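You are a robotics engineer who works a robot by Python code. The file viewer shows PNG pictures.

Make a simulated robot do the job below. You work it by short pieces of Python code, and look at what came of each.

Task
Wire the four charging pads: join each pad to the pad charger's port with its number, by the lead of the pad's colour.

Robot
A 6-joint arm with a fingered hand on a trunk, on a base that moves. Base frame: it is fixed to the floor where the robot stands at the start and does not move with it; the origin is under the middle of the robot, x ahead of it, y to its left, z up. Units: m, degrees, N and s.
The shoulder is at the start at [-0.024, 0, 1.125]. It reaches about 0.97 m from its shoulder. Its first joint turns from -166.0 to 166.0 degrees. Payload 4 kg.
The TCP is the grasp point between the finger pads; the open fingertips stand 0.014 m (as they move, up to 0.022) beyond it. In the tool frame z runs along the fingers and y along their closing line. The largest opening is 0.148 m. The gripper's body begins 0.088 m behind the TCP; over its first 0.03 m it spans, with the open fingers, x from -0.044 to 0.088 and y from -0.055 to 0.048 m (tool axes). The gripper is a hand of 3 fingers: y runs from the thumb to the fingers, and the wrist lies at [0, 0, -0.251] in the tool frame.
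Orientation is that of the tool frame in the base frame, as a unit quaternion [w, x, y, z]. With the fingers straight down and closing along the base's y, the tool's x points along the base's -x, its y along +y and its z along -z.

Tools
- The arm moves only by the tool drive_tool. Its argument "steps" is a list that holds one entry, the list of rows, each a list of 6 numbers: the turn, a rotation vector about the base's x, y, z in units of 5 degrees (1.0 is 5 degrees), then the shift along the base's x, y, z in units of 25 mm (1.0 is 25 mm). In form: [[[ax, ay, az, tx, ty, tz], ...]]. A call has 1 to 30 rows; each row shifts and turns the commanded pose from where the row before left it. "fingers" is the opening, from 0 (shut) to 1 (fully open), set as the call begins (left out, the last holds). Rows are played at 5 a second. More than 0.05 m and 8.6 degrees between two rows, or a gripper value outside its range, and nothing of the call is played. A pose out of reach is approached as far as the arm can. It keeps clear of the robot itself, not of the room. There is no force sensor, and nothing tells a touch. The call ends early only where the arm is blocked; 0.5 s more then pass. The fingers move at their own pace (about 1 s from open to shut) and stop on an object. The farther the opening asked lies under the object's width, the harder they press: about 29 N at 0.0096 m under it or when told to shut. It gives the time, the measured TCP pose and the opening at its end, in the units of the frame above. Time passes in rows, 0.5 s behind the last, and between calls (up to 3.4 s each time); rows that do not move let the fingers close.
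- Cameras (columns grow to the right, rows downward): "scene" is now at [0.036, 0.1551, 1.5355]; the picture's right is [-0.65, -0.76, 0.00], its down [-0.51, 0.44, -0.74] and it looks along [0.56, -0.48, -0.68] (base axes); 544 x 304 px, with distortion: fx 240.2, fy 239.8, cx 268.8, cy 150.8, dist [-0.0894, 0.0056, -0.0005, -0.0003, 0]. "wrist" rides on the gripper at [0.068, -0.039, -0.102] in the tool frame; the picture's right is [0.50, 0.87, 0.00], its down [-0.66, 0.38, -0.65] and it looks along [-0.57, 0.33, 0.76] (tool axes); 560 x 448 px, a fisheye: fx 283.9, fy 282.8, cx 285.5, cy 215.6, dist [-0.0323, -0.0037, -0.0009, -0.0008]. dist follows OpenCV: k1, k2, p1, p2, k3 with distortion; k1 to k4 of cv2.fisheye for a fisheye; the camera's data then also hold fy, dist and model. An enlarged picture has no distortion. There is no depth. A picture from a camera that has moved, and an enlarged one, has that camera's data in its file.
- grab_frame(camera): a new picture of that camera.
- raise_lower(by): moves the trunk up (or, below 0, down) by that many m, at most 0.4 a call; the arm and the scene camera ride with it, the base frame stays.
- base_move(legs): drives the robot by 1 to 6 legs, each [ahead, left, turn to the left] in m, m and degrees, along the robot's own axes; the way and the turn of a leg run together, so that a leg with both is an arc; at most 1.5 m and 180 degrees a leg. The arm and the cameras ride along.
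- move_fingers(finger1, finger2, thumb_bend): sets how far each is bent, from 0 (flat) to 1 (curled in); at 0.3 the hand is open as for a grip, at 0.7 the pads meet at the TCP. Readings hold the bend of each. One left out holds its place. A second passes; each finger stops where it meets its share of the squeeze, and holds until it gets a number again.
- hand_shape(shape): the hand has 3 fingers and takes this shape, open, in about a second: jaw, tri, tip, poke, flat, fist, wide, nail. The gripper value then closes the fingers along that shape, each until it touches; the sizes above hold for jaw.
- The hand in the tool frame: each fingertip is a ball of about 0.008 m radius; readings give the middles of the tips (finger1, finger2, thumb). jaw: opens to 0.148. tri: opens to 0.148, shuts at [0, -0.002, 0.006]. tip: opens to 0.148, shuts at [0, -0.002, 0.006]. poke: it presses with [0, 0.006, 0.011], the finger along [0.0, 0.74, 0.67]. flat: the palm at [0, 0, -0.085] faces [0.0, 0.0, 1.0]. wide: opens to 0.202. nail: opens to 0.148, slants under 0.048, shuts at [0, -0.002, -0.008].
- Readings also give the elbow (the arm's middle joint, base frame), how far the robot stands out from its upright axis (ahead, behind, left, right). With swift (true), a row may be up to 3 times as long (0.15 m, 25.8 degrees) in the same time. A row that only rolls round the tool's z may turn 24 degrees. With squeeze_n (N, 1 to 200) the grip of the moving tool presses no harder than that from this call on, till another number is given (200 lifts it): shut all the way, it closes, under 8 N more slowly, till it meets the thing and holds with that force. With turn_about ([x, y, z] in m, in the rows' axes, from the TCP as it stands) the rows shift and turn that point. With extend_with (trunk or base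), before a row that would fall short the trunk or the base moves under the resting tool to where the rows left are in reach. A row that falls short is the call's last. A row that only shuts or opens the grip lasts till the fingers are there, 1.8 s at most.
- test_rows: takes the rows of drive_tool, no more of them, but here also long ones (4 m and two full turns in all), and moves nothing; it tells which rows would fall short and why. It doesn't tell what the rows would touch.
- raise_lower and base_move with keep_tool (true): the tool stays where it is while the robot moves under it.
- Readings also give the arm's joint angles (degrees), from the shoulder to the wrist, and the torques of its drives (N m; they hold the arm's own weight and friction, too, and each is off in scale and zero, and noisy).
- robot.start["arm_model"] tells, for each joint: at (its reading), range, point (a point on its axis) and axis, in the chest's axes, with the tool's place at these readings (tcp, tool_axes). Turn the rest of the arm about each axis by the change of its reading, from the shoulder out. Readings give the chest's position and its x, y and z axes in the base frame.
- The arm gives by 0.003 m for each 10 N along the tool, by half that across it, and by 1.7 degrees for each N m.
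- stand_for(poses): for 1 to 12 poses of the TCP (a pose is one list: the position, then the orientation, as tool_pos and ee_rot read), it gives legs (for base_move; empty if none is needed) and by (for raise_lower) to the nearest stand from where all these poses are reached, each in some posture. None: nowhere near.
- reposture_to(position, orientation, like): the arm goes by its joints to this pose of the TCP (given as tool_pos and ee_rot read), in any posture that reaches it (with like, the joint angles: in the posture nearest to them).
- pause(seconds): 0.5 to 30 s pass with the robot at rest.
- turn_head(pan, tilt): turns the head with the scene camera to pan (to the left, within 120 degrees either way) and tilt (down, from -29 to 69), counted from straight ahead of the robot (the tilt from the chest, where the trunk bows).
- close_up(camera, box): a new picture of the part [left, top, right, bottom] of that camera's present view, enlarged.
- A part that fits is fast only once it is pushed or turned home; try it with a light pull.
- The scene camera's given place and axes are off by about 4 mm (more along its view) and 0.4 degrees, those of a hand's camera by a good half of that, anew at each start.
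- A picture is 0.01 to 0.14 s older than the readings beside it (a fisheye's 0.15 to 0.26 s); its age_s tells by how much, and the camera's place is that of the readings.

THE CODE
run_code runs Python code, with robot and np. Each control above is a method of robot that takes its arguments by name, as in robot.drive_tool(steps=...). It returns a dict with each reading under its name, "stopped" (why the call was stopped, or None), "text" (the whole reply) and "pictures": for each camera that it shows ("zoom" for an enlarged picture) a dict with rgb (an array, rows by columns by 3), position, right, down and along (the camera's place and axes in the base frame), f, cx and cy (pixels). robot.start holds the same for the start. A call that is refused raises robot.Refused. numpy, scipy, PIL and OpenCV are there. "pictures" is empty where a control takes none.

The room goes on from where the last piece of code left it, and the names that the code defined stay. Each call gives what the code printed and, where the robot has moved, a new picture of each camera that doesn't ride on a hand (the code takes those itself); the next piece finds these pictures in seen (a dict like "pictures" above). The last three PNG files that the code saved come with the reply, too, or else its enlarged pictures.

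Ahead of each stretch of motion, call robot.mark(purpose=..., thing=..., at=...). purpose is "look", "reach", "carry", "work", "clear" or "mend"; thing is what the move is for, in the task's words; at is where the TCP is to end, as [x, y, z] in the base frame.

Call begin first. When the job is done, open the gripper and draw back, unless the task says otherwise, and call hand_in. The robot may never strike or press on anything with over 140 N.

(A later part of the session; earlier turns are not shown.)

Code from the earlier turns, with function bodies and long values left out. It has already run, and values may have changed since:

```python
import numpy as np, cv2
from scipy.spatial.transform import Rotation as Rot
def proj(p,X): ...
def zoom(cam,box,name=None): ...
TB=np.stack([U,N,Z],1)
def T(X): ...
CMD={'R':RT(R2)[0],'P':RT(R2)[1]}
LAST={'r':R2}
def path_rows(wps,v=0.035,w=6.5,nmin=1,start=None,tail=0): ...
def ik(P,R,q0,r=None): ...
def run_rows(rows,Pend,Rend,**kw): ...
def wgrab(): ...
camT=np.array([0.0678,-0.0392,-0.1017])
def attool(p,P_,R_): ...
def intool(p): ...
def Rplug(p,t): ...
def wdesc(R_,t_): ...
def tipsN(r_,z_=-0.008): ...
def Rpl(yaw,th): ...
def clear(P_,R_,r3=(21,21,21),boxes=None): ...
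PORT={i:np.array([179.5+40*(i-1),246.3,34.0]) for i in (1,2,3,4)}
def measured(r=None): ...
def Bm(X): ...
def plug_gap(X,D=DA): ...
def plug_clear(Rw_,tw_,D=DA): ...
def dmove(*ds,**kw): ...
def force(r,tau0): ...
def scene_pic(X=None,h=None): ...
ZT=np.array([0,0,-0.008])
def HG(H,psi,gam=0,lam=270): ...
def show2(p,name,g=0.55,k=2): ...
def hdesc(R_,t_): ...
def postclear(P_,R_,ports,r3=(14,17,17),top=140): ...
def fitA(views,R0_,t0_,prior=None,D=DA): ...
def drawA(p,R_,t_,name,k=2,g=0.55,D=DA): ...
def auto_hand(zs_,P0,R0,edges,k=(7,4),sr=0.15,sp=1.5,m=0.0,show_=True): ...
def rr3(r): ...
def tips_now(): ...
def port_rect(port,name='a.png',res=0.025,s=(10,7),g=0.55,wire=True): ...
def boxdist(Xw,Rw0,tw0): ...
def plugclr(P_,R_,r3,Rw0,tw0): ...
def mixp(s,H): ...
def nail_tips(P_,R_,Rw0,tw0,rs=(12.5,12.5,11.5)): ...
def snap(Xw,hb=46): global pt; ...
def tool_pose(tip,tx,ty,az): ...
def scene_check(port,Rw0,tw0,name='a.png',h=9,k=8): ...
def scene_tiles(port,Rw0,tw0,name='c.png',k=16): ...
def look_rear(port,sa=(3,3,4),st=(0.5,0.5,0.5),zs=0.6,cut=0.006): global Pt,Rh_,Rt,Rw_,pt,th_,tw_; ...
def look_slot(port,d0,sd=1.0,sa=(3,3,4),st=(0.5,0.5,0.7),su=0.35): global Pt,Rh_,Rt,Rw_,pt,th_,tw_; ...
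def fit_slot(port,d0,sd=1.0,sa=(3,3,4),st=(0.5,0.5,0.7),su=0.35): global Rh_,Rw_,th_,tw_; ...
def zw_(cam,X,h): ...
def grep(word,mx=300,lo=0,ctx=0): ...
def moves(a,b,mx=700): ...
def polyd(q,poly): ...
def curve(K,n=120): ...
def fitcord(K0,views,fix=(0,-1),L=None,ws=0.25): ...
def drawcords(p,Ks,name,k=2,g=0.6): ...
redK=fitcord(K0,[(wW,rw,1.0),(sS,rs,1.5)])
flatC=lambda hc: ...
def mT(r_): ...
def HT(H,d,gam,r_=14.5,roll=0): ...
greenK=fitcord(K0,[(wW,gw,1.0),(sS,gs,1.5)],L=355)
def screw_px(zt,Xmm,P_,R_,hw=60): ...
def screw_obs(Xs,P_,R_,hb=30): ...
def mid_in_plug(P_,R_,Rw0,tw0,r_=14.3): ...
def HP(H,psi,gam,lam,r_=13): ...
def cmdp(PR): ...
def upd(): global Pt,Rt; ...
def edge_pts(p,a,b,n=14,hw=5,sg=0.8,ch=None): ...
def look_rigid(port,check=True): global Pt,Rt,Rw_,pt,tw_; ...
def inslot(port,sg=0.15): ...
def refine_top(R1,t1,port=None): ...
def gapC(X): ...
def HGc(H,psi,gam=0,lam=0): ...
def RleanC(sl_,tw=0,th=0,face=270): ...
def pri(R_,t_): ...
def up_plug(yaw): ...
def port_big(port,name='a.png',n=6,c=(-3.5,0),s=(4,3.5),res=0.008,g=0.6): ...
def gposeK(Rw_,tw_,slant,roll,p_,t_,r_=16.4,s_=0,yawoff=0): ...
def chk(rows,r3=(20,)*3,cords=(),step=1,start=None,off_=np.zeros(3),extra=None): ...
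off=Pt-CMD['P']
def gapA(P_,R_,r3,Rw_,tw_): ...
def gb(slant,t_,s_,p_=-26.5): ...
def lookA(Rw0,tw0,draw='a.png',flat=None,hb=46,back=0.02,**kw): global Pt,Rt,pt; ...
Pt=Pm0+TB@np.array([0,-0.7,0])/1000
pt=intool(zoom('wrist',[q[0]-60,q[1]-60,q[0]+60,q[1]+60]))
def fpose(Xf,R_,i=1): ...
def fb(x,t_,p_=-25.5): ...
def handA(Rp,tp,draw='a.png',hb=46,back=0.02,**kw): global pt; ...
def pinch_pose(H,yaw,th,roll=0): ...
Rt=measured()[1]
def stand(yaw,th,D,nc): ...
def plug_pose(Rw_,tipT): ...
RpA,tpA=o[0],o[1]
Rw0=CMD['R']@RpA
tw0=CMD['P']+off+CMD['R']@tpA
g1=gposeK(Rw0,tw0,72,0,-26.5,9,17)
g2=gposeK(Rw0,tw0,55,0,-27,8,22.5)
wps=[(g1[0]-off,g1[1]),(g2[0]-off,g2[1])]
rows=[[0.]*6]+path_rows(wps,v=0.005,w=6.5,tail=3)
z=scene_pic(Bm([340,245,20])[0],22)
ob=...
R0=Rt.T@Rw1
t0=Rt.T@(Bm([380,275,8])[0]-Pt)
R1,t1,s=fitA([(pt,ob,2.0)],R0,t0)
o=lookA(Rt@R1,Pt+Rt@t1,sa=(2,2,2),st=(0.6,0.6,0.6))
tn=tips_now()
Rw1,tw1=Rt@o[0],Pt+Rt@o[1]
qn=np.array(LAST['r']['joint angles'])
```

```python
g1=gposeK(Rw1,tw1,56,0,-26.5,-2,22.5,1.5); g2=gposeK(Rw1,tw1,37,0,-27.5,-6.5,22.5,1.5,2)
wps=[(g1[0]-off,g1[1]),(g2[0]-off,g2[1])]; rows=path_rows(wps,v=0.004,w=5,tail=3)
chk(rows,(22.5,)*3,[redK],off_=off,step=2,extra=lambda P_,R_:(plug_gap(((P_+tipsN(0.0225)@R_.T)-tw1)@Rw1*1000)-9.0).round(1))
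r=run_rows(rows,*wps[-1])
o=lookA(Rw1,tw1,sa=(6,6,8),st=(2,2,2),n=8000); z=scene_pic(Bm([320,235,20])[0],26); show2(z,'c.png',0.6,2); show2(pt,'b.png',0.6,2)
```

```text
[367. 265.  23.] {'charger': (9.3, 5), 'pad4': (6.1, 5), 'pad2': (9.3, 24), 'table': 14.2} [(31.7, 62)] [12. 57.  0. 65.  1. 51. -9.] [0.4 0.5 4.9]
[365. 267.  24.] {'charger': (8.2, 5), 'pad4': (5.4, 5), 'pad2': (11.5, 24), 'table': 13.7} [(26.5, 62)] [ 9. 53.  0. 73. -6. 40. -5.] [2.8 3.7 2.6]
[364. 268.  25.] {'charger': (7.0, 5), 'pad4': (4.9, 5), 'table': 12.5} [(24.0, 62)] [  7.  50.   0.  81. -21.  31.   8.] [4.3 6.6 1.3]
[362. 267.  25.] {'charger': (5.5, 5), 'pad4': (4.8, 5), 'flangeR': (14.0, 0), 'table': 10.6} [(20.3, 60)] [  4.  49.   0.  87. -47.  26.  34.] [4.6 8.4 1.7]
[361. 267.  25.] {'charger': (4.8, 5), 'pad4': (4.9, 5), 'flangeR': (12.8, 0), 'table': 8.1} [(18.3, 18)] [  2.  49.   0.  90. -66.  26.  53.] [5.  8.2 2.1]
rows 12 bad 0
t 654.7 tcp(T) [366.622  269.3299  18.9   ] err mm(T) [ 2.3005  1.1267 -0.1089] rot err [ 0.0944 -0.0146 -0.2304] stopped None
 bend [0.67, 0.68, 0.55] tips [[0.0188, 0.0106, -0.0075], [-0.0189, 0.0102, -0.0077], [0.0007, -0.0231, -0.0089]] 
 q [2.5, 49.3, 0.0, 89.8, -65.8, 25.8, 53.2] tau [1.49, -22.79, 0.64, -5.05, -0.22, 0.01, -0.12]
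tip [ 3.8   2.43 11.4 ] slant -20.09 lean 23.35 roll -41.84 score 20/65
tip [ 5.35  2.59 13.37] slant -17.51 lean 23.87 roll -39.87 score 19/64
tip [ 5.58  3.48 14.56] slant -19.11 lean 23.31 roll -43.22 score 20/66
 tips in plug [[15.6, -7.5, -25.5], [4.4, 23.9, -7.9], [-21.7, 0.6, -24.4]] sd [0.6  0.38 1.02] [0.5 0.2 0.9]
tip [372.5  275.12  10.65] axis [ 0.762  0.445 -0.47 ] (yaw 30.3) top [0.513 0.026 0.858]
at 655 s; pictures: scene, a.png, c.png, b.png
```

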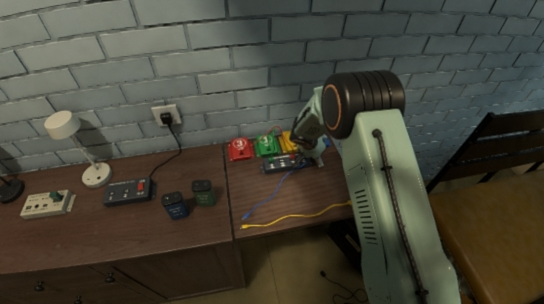

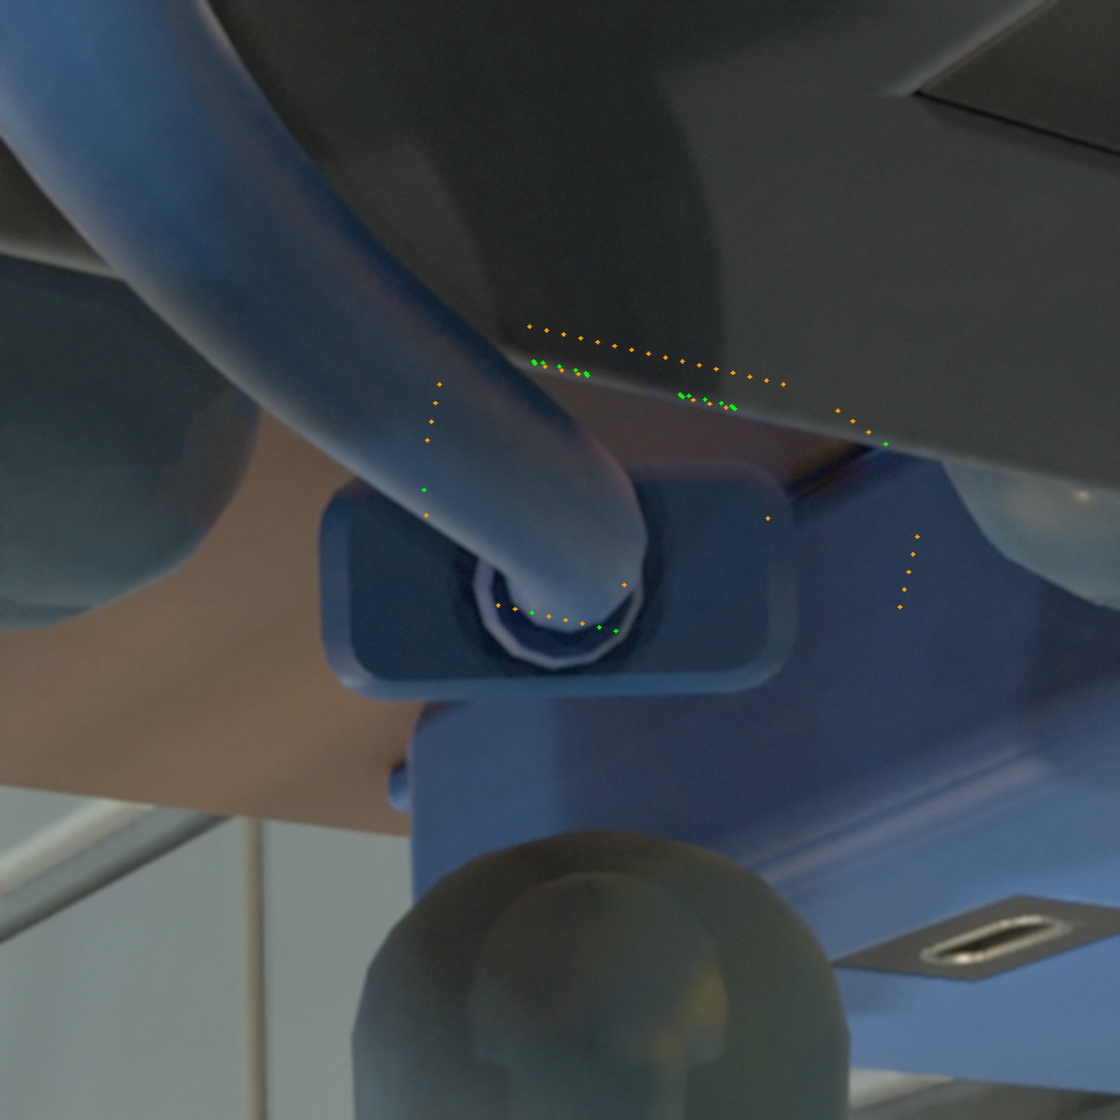

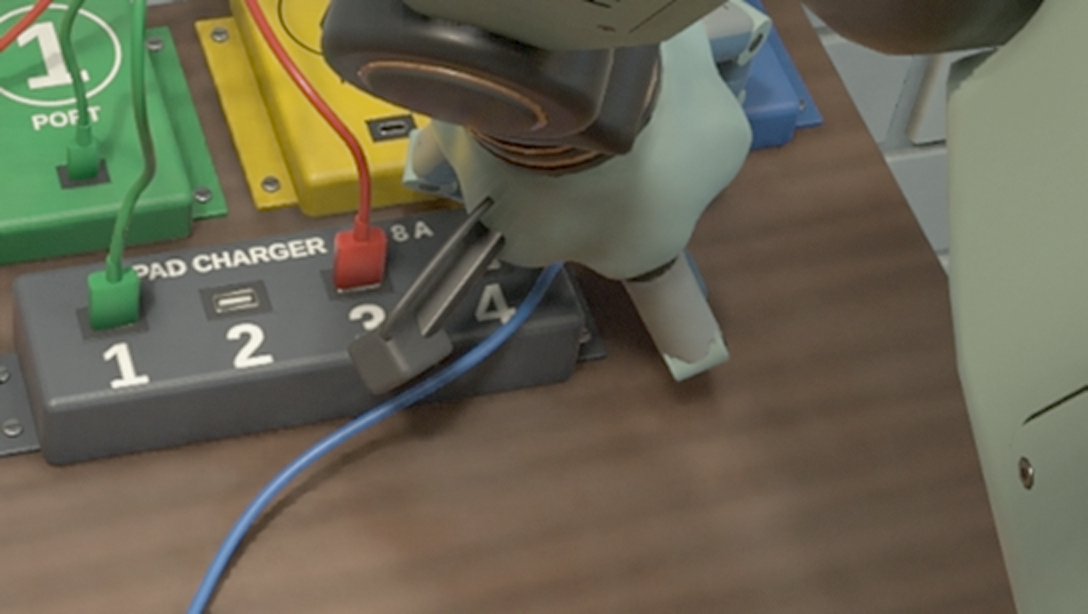

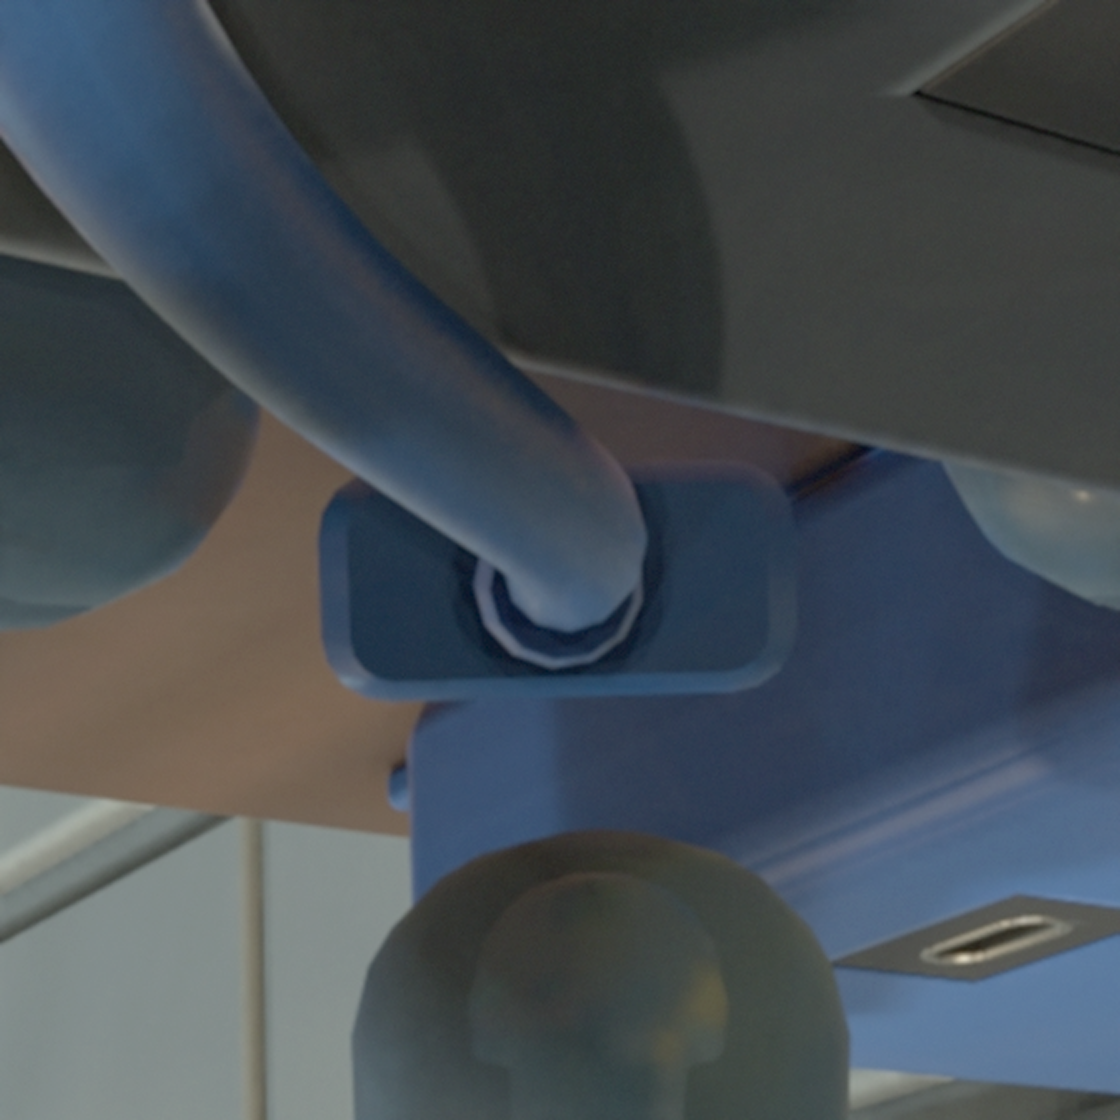

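```python
ob={'body':[(319,560),(322,515),(340,490),(322,640),(340,685),(385,701),(560,698),(720,693),(770,680),(797,635),(797,560),(790,495),(760,466),(700,463)],'rear':[(349,560),(351,630),(400,680),(560,676),(720,673),(768,620),(767,540)]}
R1,t1,s=fitA([(pt,ob,2.0)],Rt.T@Rw1,Rt.T@(tw1-Pt),lambda R_,t_:[np.degrees(np.cross(R_[:,2],(t_-R_[:,2]*0.03-camT)/np.linalg.norm(t_-R_[:,2]*0.03-camT))[k])/2 for k in range(3)])
print(wdesc(Rt@R1,Pt+Rt@t1),s.sd.round(2),round(s.cost,1)); tn=tips_now(); X=(tn-t1)@R1*1000; print(X.round(1).tolist(),'slant',np.degrees(np.arccos(R1[2,2])).round(1))
drawA(pt,R1,t1,'a.png');
```

```text
tip [377.29 275.64  15.93] axis [ 0.783  0.521 -0.339] (yaw 33.6) top [0.292 0.173 0.941] [0.99 1.03 0.86 1.67 1.96 1.35] 3.8
[[20.9, -5.6, -26.0], [1.4, 19.7, -5.3], [-18.0, -7.2, -25.7]] slant 38.3
at 655 s; pictures: scene, a.png
```

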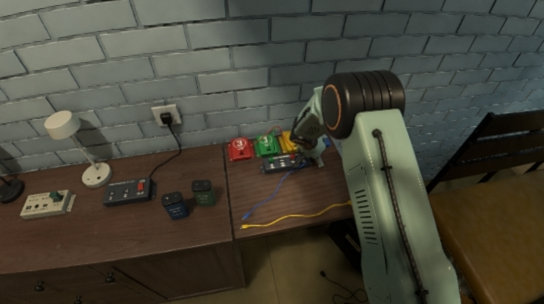

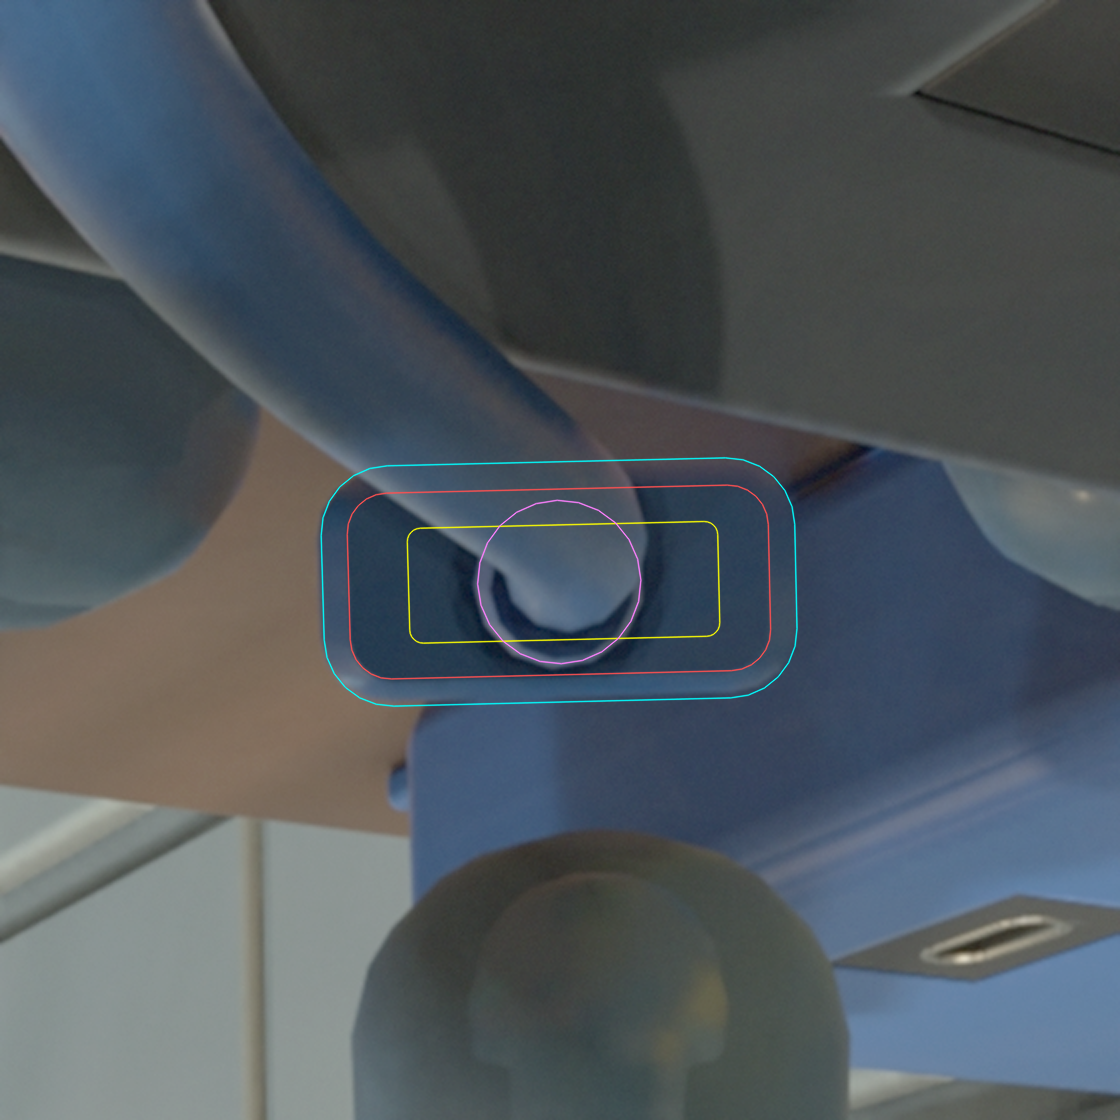

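```python
Rw2,tw2=Rt@R1,Pt+Rt@t1
Pm0=measured()[0]; z1=zoom('wrist',[0,0,560,448]); 
def locate_ports(ports,P0,R0,k=(25,12,5),m=-0.3,edges=None,hb=46):
    pw_=attool(wgrab(),P0,R0); zs_=[]
    for i in ports:
        q=np.clip(proj(pw_,Bm(PORT[i]))[0],hb,[559-hb,447-hb]); zs_.append((zoom('wrist',[q[0]-hb,q[1]-hb,q[0]+hb,q[1]+hb]),[i]))
    P_,R_=auto_hand(zs_,P0,R0,edges or (lambda i,X:X[:,0]>-99),k=k,m=m,sp=1.5); return P_,R_,zs_
P2=0.5*(Pm0+Pt)
for d_ in ([0,0,0],[-0.7,-0.7,-2.0],[-0.7,-0.7,-3.0],[0,-0.7,-3.0]):
    Pn=P2+Rw2@np.array(d_)/1000; print(d_,[clear(Pn,Rt,(rr,)*3).get('charger') for rr in (22.5,18,15)],clear(Pn,Rt,(22.5,)*3)['table'])
show2(wgrab(),'b.png',0.6,2)
```

```text
[0, 0, 0] [(4.8, 5), (2.8, 5), (1.9, 5)] 8.5
[-0.7, -0.7, -2.0] [(3.1, 5), (0.9, 5), (-0.2, 5)] 8.5
[-0.7, -0.7, -3.0] [(2.6, 5), (0.4, 5), (-0.9, 5)] 8.9
[0, -0.7, -3.0] [(3.2, 5), (0.9, 5), (-0.3, 5)] 8.9
at 655 s; pictures: b.png
```

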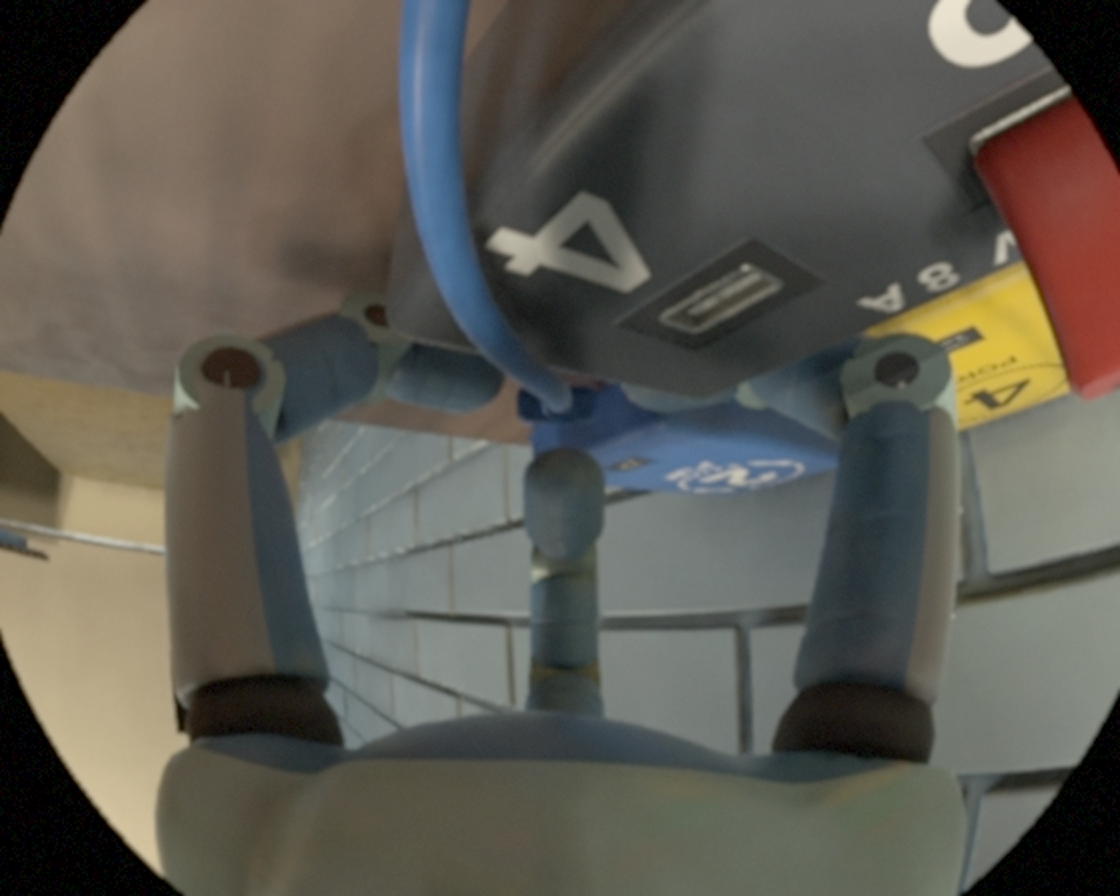

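```python
d=(Rw2@np.array([0,-0.6,-2.6]))@TB
r=dmove(d*0.5,d*0.5,tail=1)
r=dmove([0,0,0],tail=4,fingers=0.02,squeeze_n=6); print(rr3(r))
Rt=measured()[1]; Pt=CMD['P']+off
q=proj(intool(wgrab()),np.array([0,0,-0.003]))[0]; pt=intool(zoom('wrist',[q[0]-52,q[1]-52,q[0]+52,q[1]+52])); show2(pt,'b.png',0.55,2)
```

```text
t 655.5 tcp(T) [364.3032 267.6798  18.6   ] err mm(T) [ 2.1931  0.9357 -0.7256] rot err [ 0.0944 -0.0146 -0.2304] stopped None
 bend [0.67, 0.68, 0.55] tips [[0.0188, 0.0106, -0.0075], [-0.0189, 0.0102, -0.0077], [0.0007, -0.0231, -0.0089]] 
 q [2.3, 49.0, 0.0, 90.3, -66.2, 25.8, 53.9] tau [1.32, -22.61, 0.36, -5.43, -0.26, 0.07, -0.03]
t 657.1 tcp(T) [364.3032 267.6798  18.5   ] err mm(T) [ 2.1931  0.9357 -0.8256] rot err [ 0.0944 -0.0146 -0.2304] stopped None
 bend [0.72, 0.72, 0.59] tips [[0.0127, 0.0078, -0.0085], [-0.0121, 0.0062, -0.0073], [0.0001, -0.0163, -0.0071]] 
 q [2.3, 49.0, 0.0, 90.3, -66.2, 25.8, 53.8] tau [1.63, -23.28, 0.23, -4.61, -0.22, -0.02, -0.13]
[14.9 13.6 16.3]
at 657 s; pictures: scene, b.png
```

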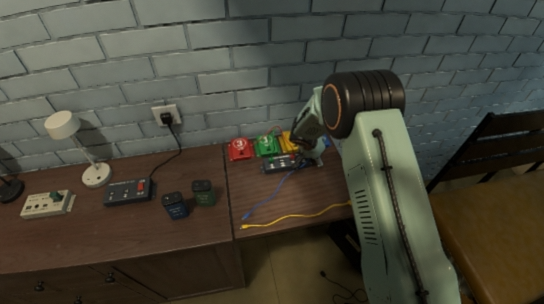

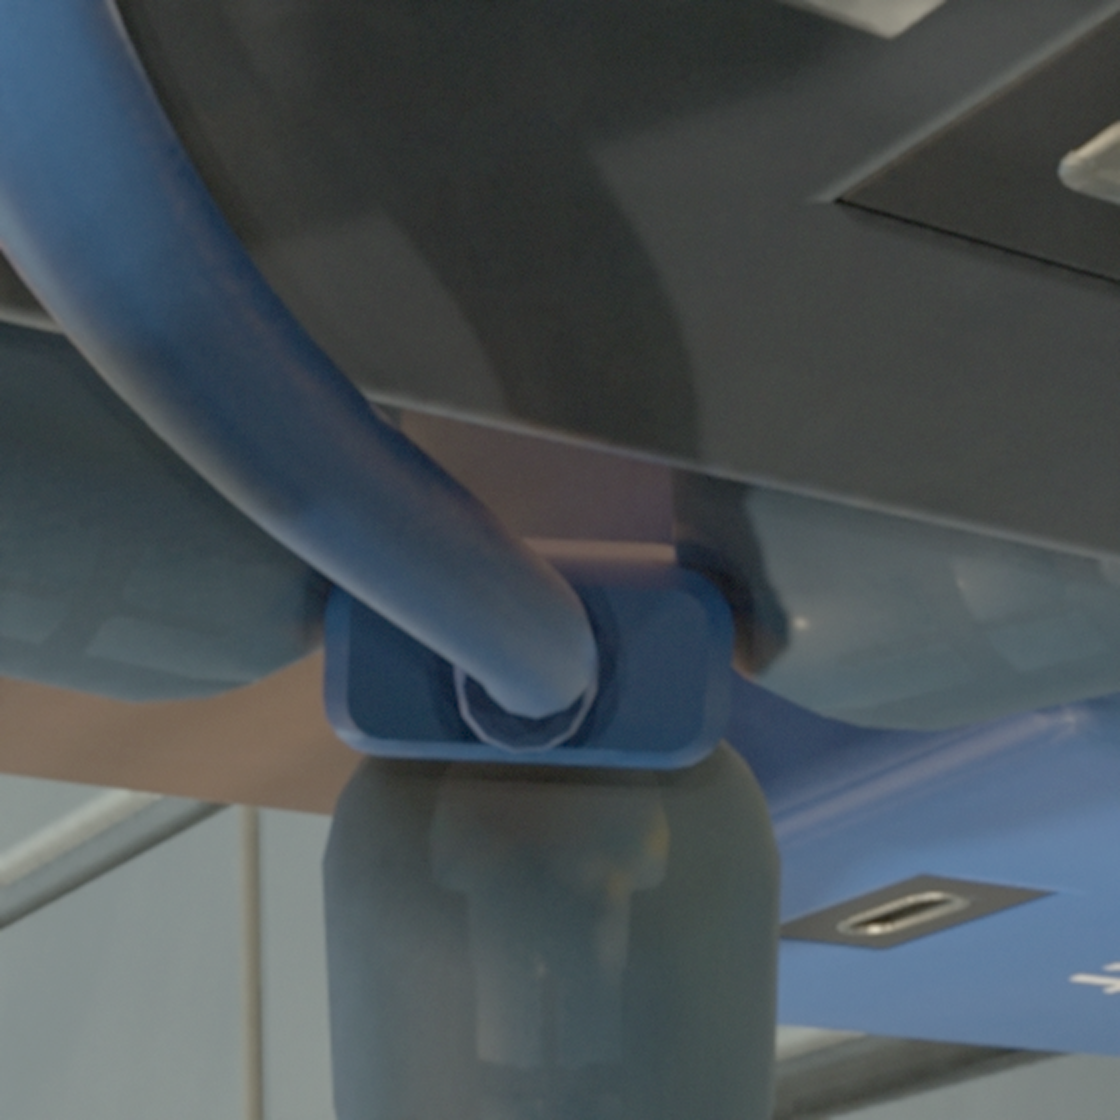

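```python
ob={'body':[(325,640),(328,600),(327,700),(342,740),(375,757),(520,764),(670,769),(712,752),(731,710),(735,640),(725,600),(700,572)],'rear':[(348,620),(350,700),(390,738),(500,742),(660,749),(703,700),(706,630)],'shell':[(540,538),(600,541),(668,545)]}
R0=Rot.from_rotvec(R1[:,0]*np.radians(5)).as_matrix()@R1
Rq,tq,s=fitA([(pt,ob,2.0)],R0,t1+R1[:,2]*0.0026); tn=tips_now(); X=(tn-tq)@Rq*1000; print(wdesc(Rt@Rq,Pt+Rt@tq),s.sd.round(2),round(s.cost,1)); print(X.round(1).tolist(),plug_gap(X).round(1),'slant',np.degrees(np.arccos(Rq[2,2])).round(1))
drawA(pt,Rq,tq,'a.png'); RpA,tpA=Rq,tq
zr=zoom('wrist',[440,20,560,140]); show2(zr,'b.png',0.6,2)
```

```text
tip [377.   276.94  14.58] axis [ 0.736  0.523 -0.43 ] (yaw 35.4) top [0.401 0.175 0.899] [0.45 0.39 0.65 0.58 0.38 0.73] 4.4
[[13.9, -5.1, -26.0], [0.6, 12.0, -15.5], [-12.9, -5.6, -27.1]] [6.8 8.1 6.2] slant 32.6
at 657 s; pictures: scene, a.png, b.png
```

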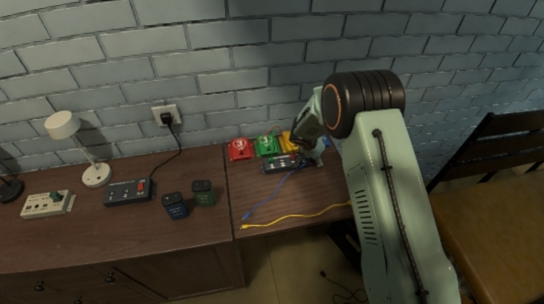

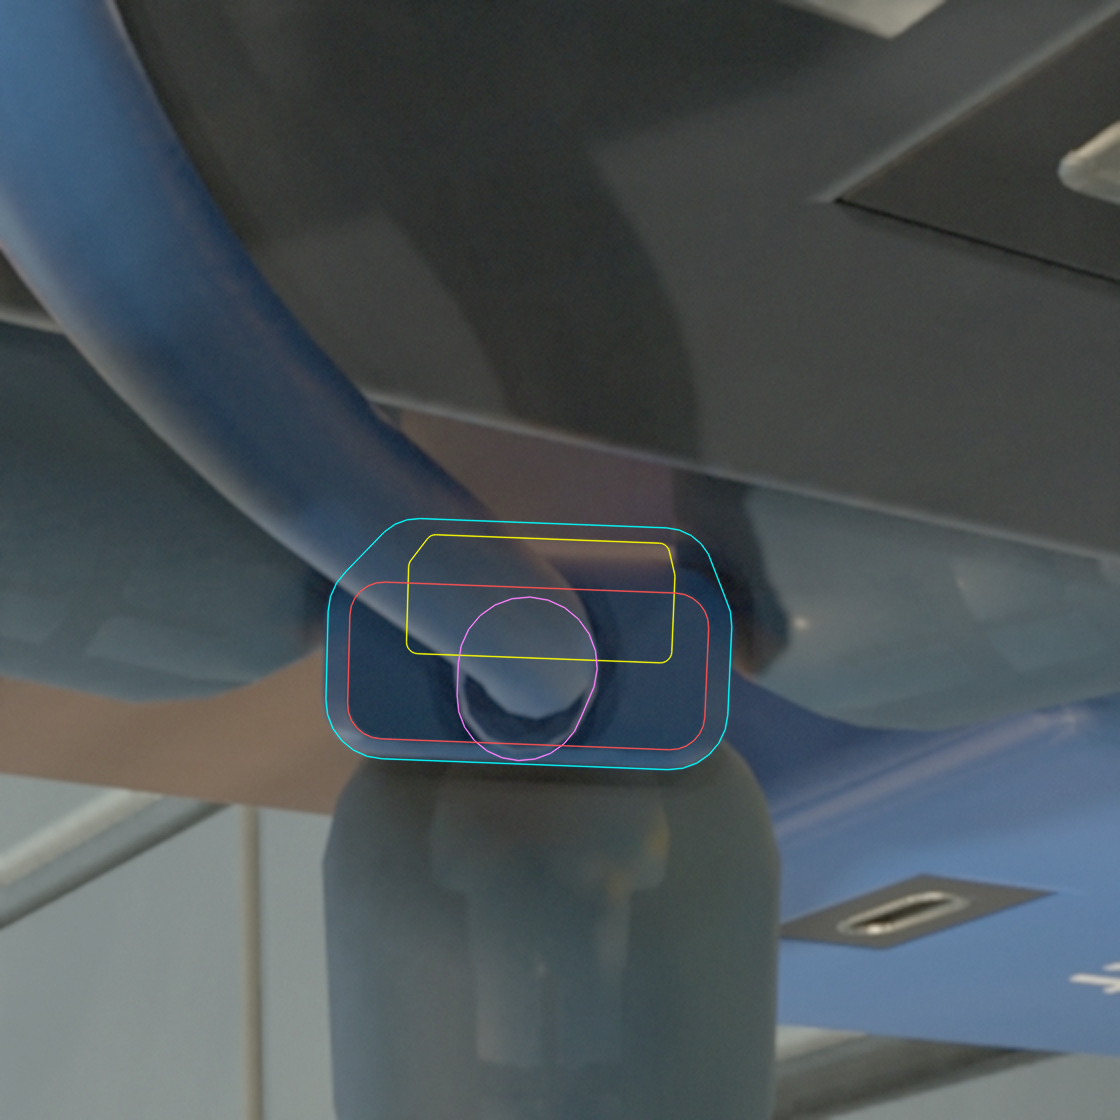

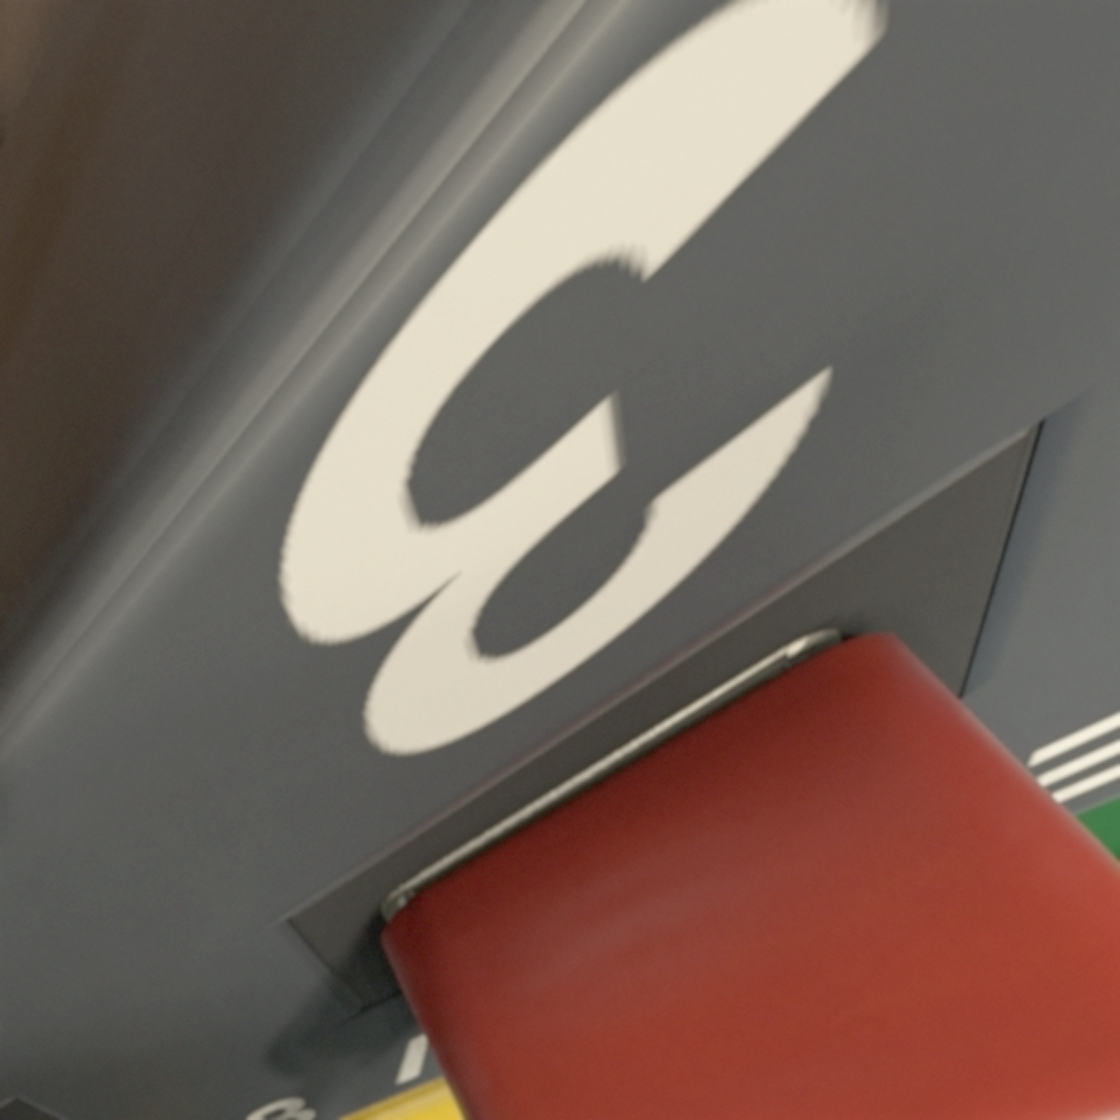

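```python
RpA=Rot.from_rotvec(Rq[:,0]*np.radians(0)).as_matrix()@Rq
gW=HG([221,192,49],210,0); print((T(gW[0]+gW[1]@tpA)*1000).round(1),((gW[1]@RpA)[:,2]@TB).round(2),((gW[1]@RpA)[:,1]@TB).round(2))
H1=T(CMD['P']+CMD['R']@ZT)*1000
wps=[HG(H1+[5,1,16],155,27,215),HG([362,250,64],160,14,215),HG([330,195,68],178,4,200),HG([262,172,58],203,0),gW]
rows=path_rows(wps,v=0.017,w=6,tail=3)
chk(rows,(15,14,16),[redK,greenK],off_=off,step=2,extra=lambda P_,R_:(plug_clear(R_@RpA,P_+R_@tpA),postclear(P_,R_,[1,3],(15,14,16),100)))
```

```text
[222.  204.7  28.8] [-0.01  0.54 -0.84] [0.03 0.84 0.54]
[361. 266.  32.] {'charger': (0.2, 5), 'pad4': (12.5, 5), 'table': 18.2} [(22.0, 17), (68.6, 62)] [  3.  48.   0.  89. -58.  26.  44.] ({}, {1: (67, 72), 3: (25, 18)})
[363. 258.  53.] {'charger': (10.7, 5), 'table': 41.6} [(34.4, 12), (74.1, 62)] [  6.  46.   0.  85. -28.  31.  10.] ({}, {1: (95, 86), 3: (36, 32)})
[355. 239.  64.] {'table': 53.4} [(26.5, 12), (85.3, 62)] [  8.  44.   0.  85. -13.  36. -12.] ({}, {1: (104, 104), 3: (36, 24)})
[339. 211.  66.] {'table': 56.0} [(33.1, 12), (85.3, 12)] [  8.  42.   0.  88.  -6.  38. -26.] ({}, {1: (95, 93), 3: (37, 24)})
[315. 191.  65.] {'table': 55.4} [(48.1, 5), (76.2, 12)] [  7.  41.   0.  91.  -3.  39. -38.] ({}, {1: (89, 85), 3: (46, 44)})
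[285. 181.  60.] {'table': 51.3} [(33.0, 31), (65.4, 17)] [  5.  40.   0.  94.  -1.  38. -49.] ({}, {1: (84, 80), 3: (30, 26)})
[254. 178.  55.] {'table': 46.6} [(11.9, 31), (56.2, 18)] [  2.  40.   0.  94.   0.  38. -56.] ({}, {1: (66, 67), 3: (20, 2)})
[227. 190.  49.] {'charger': (11.4, 20), 'table': 40.6} [(16.6, 31), (28.5, 31)] [ -1.  42.   0.  91.  -0.  39. -58.] ({'charger': 11.7}, {1: (33, 33), 3: (19, 17)})
[221. 193.  48.] {'charger': (9.1, 20), 'table': 39.3} [(21.1, 31), (22.0, 31)] [ -2.  43.   0.  90.  -0.  39. -58.] ({'charger': 8.9}, {1: (26, 27), 3: (23, 23)})
rows 19 bad 0
at 657 s; pictures: none, as the robot has not moved
```

```python
gW=HG([221,195,47.5],210,0)
wps=[HG(H1+[7,2,15],155,28,215),HG([363,250,64],160,14,215),HG([330,192,68],178,4,200),HG([258,163,57],203,0),gW]
rows=path_rows(wps,v=0.017,w=6,tail=3)
robot.mark(purpose='carry',thing='wide plug of the blue lead to port 2',at=[float(x) for x in Bm([219.5,246.3,48])[0]])
r=run_rows(rows,*gW); TAU0=r['joint torques']; print(rr3(r))
Rt=measured()[1]; Pt=CMD['P']+off
q=proj(intool(wgrab()),np.array([0,0,-0.003]))[0]; pt=intool(zoom('wrist',[q[0]-52,q[1]-52,q[0]+52,q[1]+52])); show2(pt,'b.png',0.55,2); show2(wgrab(),'a.png',0.7,2)
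z=scene_pic(Bm([200,160,30])[0],60); show2(z,'c.png',0.6,2)
```

```text
t 661.5 tcp(T) [222.488  194.2066  39.3   ] err mm(T) [ 1.488  -0.7934 -0.2   ] rot err [ 0.1009 -0.1269  0.076 ] stopped None
 bend [0.72, 0.72, 0.59] tips [[0.0122, 0.0062, -0.0082], [-0.0107, 0.006, -0.0086], [0.0001, -0.0163, -0.0071]] 
 q [-1.5, 43.2, 0.0, 89.9, -0.4, 39.2, -58.4] tau [0.87, -21.78, 0.26, -5.32, -0.03, -0.16, -0.12]
[13.7 12.3 16.3]
at 662 s; pictures: scene, b.png, a.png, c.png
```

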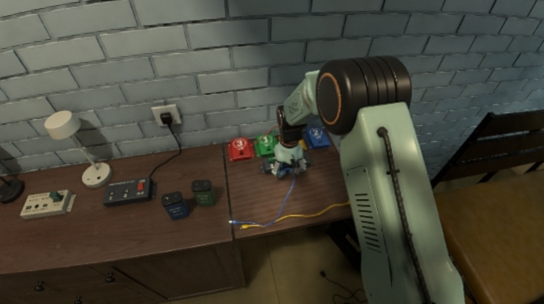

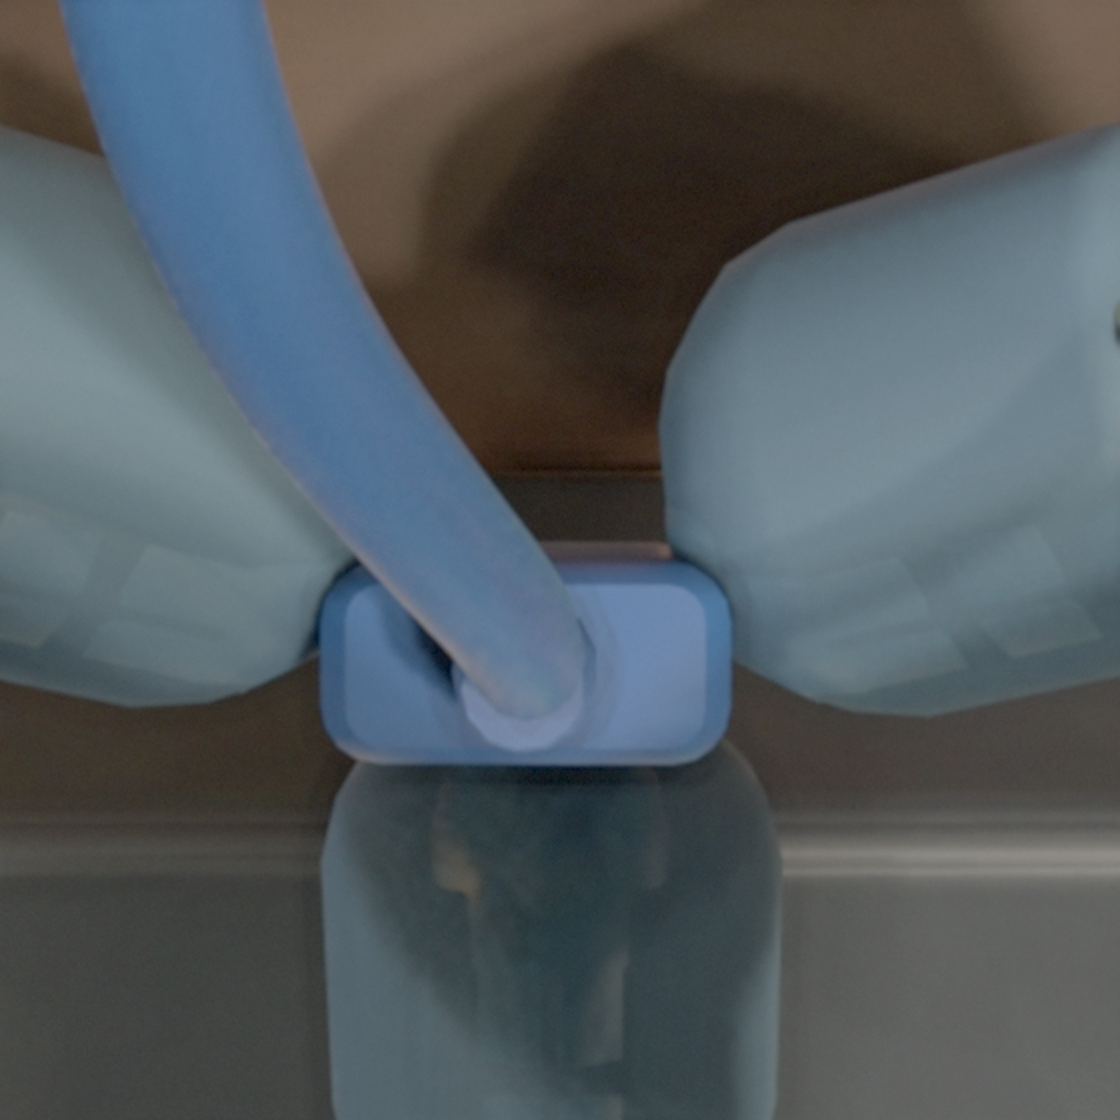

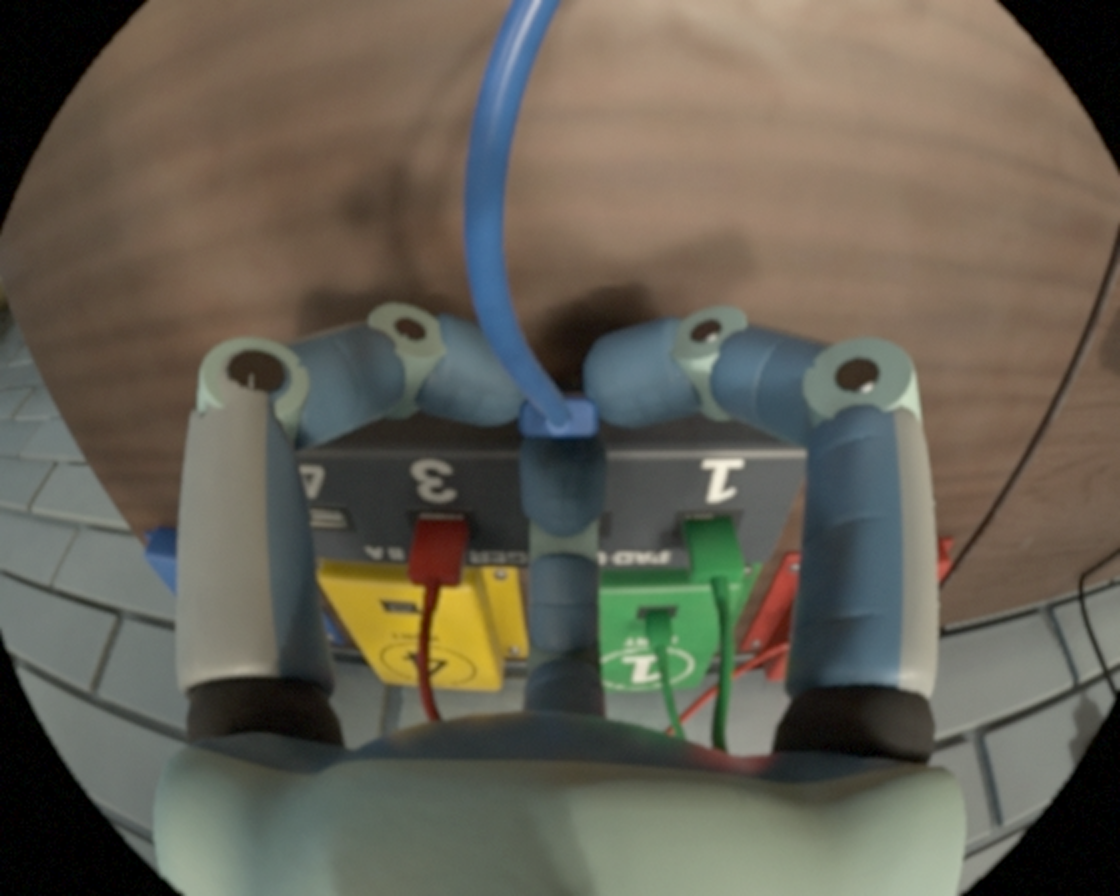

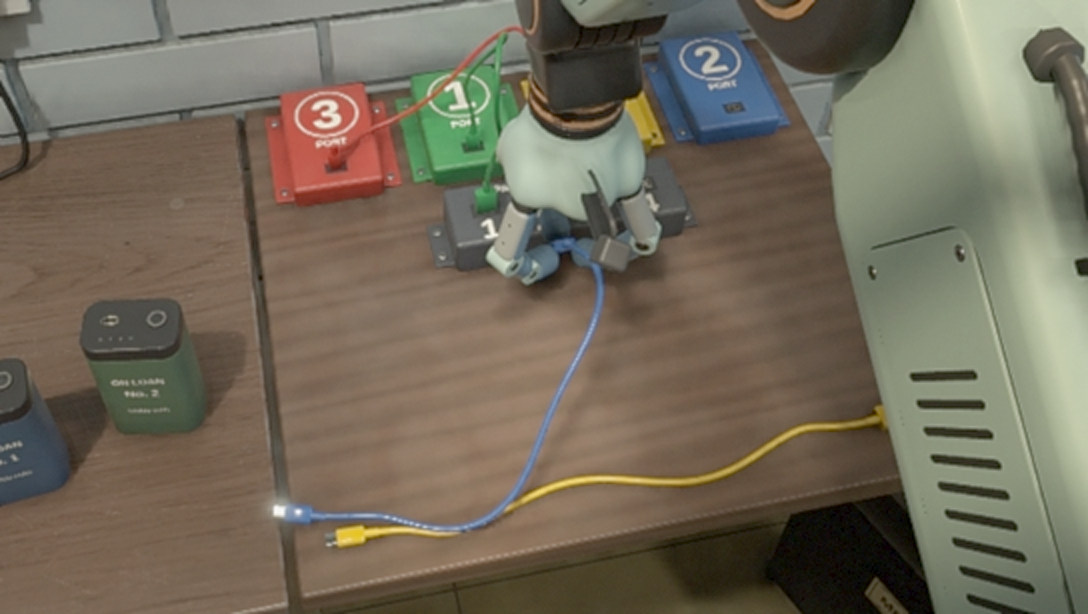

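```python
r=dmove([0,3,0],[0,4,0],[0,3.2,1.5],[0,3.2,1.2],[0,3,0.8],tail=3); print(rr3(r),(force(r,TAU0)@TB).round(1))
Rt=measured()[1]; Pt=CMD['P']+off
q=proj(intool(wgrab()),np.array([0,0,-0.003]))[0]; pt=intool(zoom('wrist',[q[0]-52,q[1]-52,q[0]+52,q[1]+52])); show2(pt,'b.png',0.55,2)
```

```text
t 663.5 tcp(T) [221.938 211.397  42.3  ] err mm(T) [ 0.938 -0.003 -0.7  ] rot err [-0.026  -0.2278  0.076 ] stopped None
 bend [0.74, 0.74, 0.6] tips [[0.0092, 0.004, -0.0095], [-0.0099, 0.0052, -0.01], [0.0002, -0.0145, -0.0092]] 
 q [-1.5, 44.8, 0.0, 85.4, -0.4, 42.1, -58.4] tau [0.47, -23.39, 0.34, -5.8, -0.02, -0.56, -0.06]
[10.  11.2 14.5] [ 1.2  0.9 -0.5]
at 664 s; pictures: scene, b.png
```

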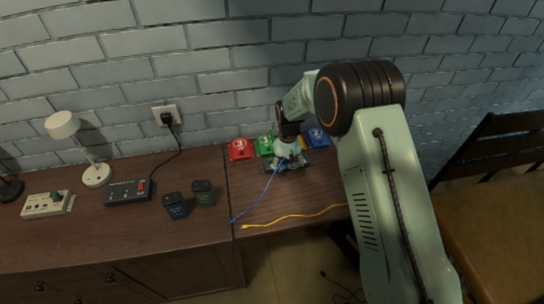

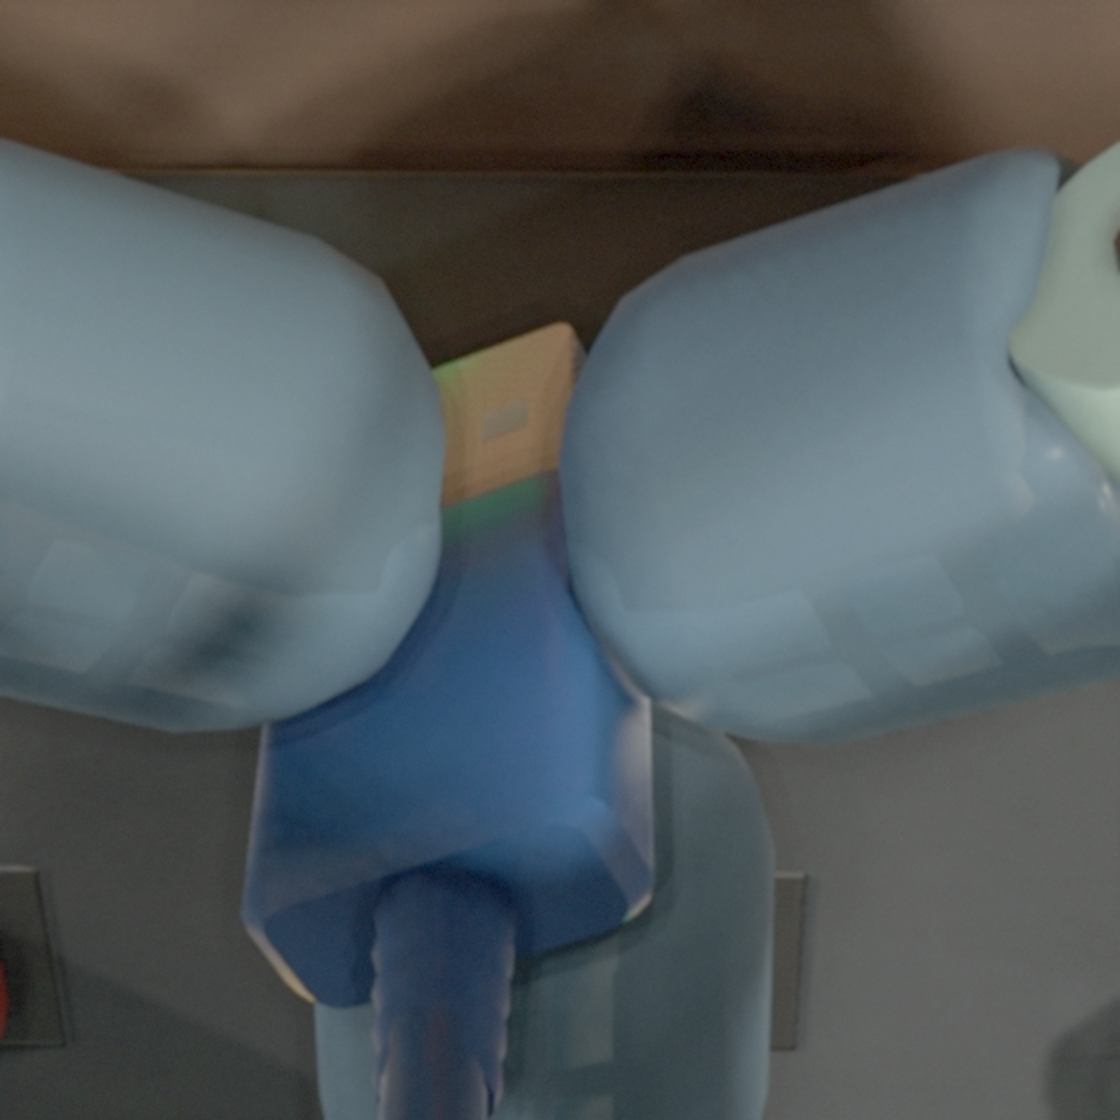

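```python
ob={'body':[(262,740),(250,840),(242,912),(275,965),(310,1002),(345,1007),(530,958),(620,928),(645,910),(654,880),(651,720),(445,507),(500,490),(550,472)],'rear':[(265,925),(300,903),(360,884),(460,855),(540,830),(575,828),(600,860),(627,900)],'shell':[(440,367),(500,343),(560,322),(575,332),(584,348)],'rel':[(374,950),(372,1050),(514,930),(506,1050)]}
best=[]
for az in (-30,-55,-5):
    # plug's top away from the camera
    R0=Rplug(np.array([0,0,1.]),-np.array([np.cos(np.radians(az)),np.sin(np.radians(az)),0]))
    Rq,tq,s=fitA([(pt,ob,2.0)],R0,np.array([-0.002,0,0.013])); best.append((s.cost,Rq,tq)); print(hdesc(Rq,tq),s.sd.round(2),round(s.cost,1))
_,Rq,tq=min(best,key=lambda x:x[0]); tn=tips_now(); X=(tn-tq)@Rq*1000; print(wdesc(Rt@Rq,Pt+Rt@tq)); print(X.round(1).tolist(),plug_gap(X).round(1))
drawA(pt,Rq,tq,'b.png'); show2(wgrab(),'a.png',0.7,2); z=scene_pic(Bm([170,160,30])[0],60); show2(z,'c.png',0.6,2)
```

```text
tool tip [-3.29 -3.15 11.35] axis tilt x 2.15 y -1.34 normal az 126.4 [0.31 0.2  0.47 0.3  0.39 1.02] 4.3
tool tip [-3.29 -3.15 11.35] axis tilt x 2.15 y -1.34 normal az 126.4 [0.31 0.2  0.47 0.32 0.37 1.02] 4.3
tool tip [-3.29 -3.15 11.35] axis tilt x 2.15 y -1.34 normal az 126.4 [0.31 0.2  0.47 0.29 0.42 1.02] 4.3
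tip [225.48 214.01  30.61] axis [ 0.006 -0.045 -0.999] (yaw -82.9) top [-0.401  0.915 -0.043]
[[13.0, -2.0, -20.0], [-1.7, 9.9, -21.7], [-4.9, -11.2, -19.9]] [5.3 6.  7.3]
at 664 s; pictures: scene, b.png, a.png, c.png
```

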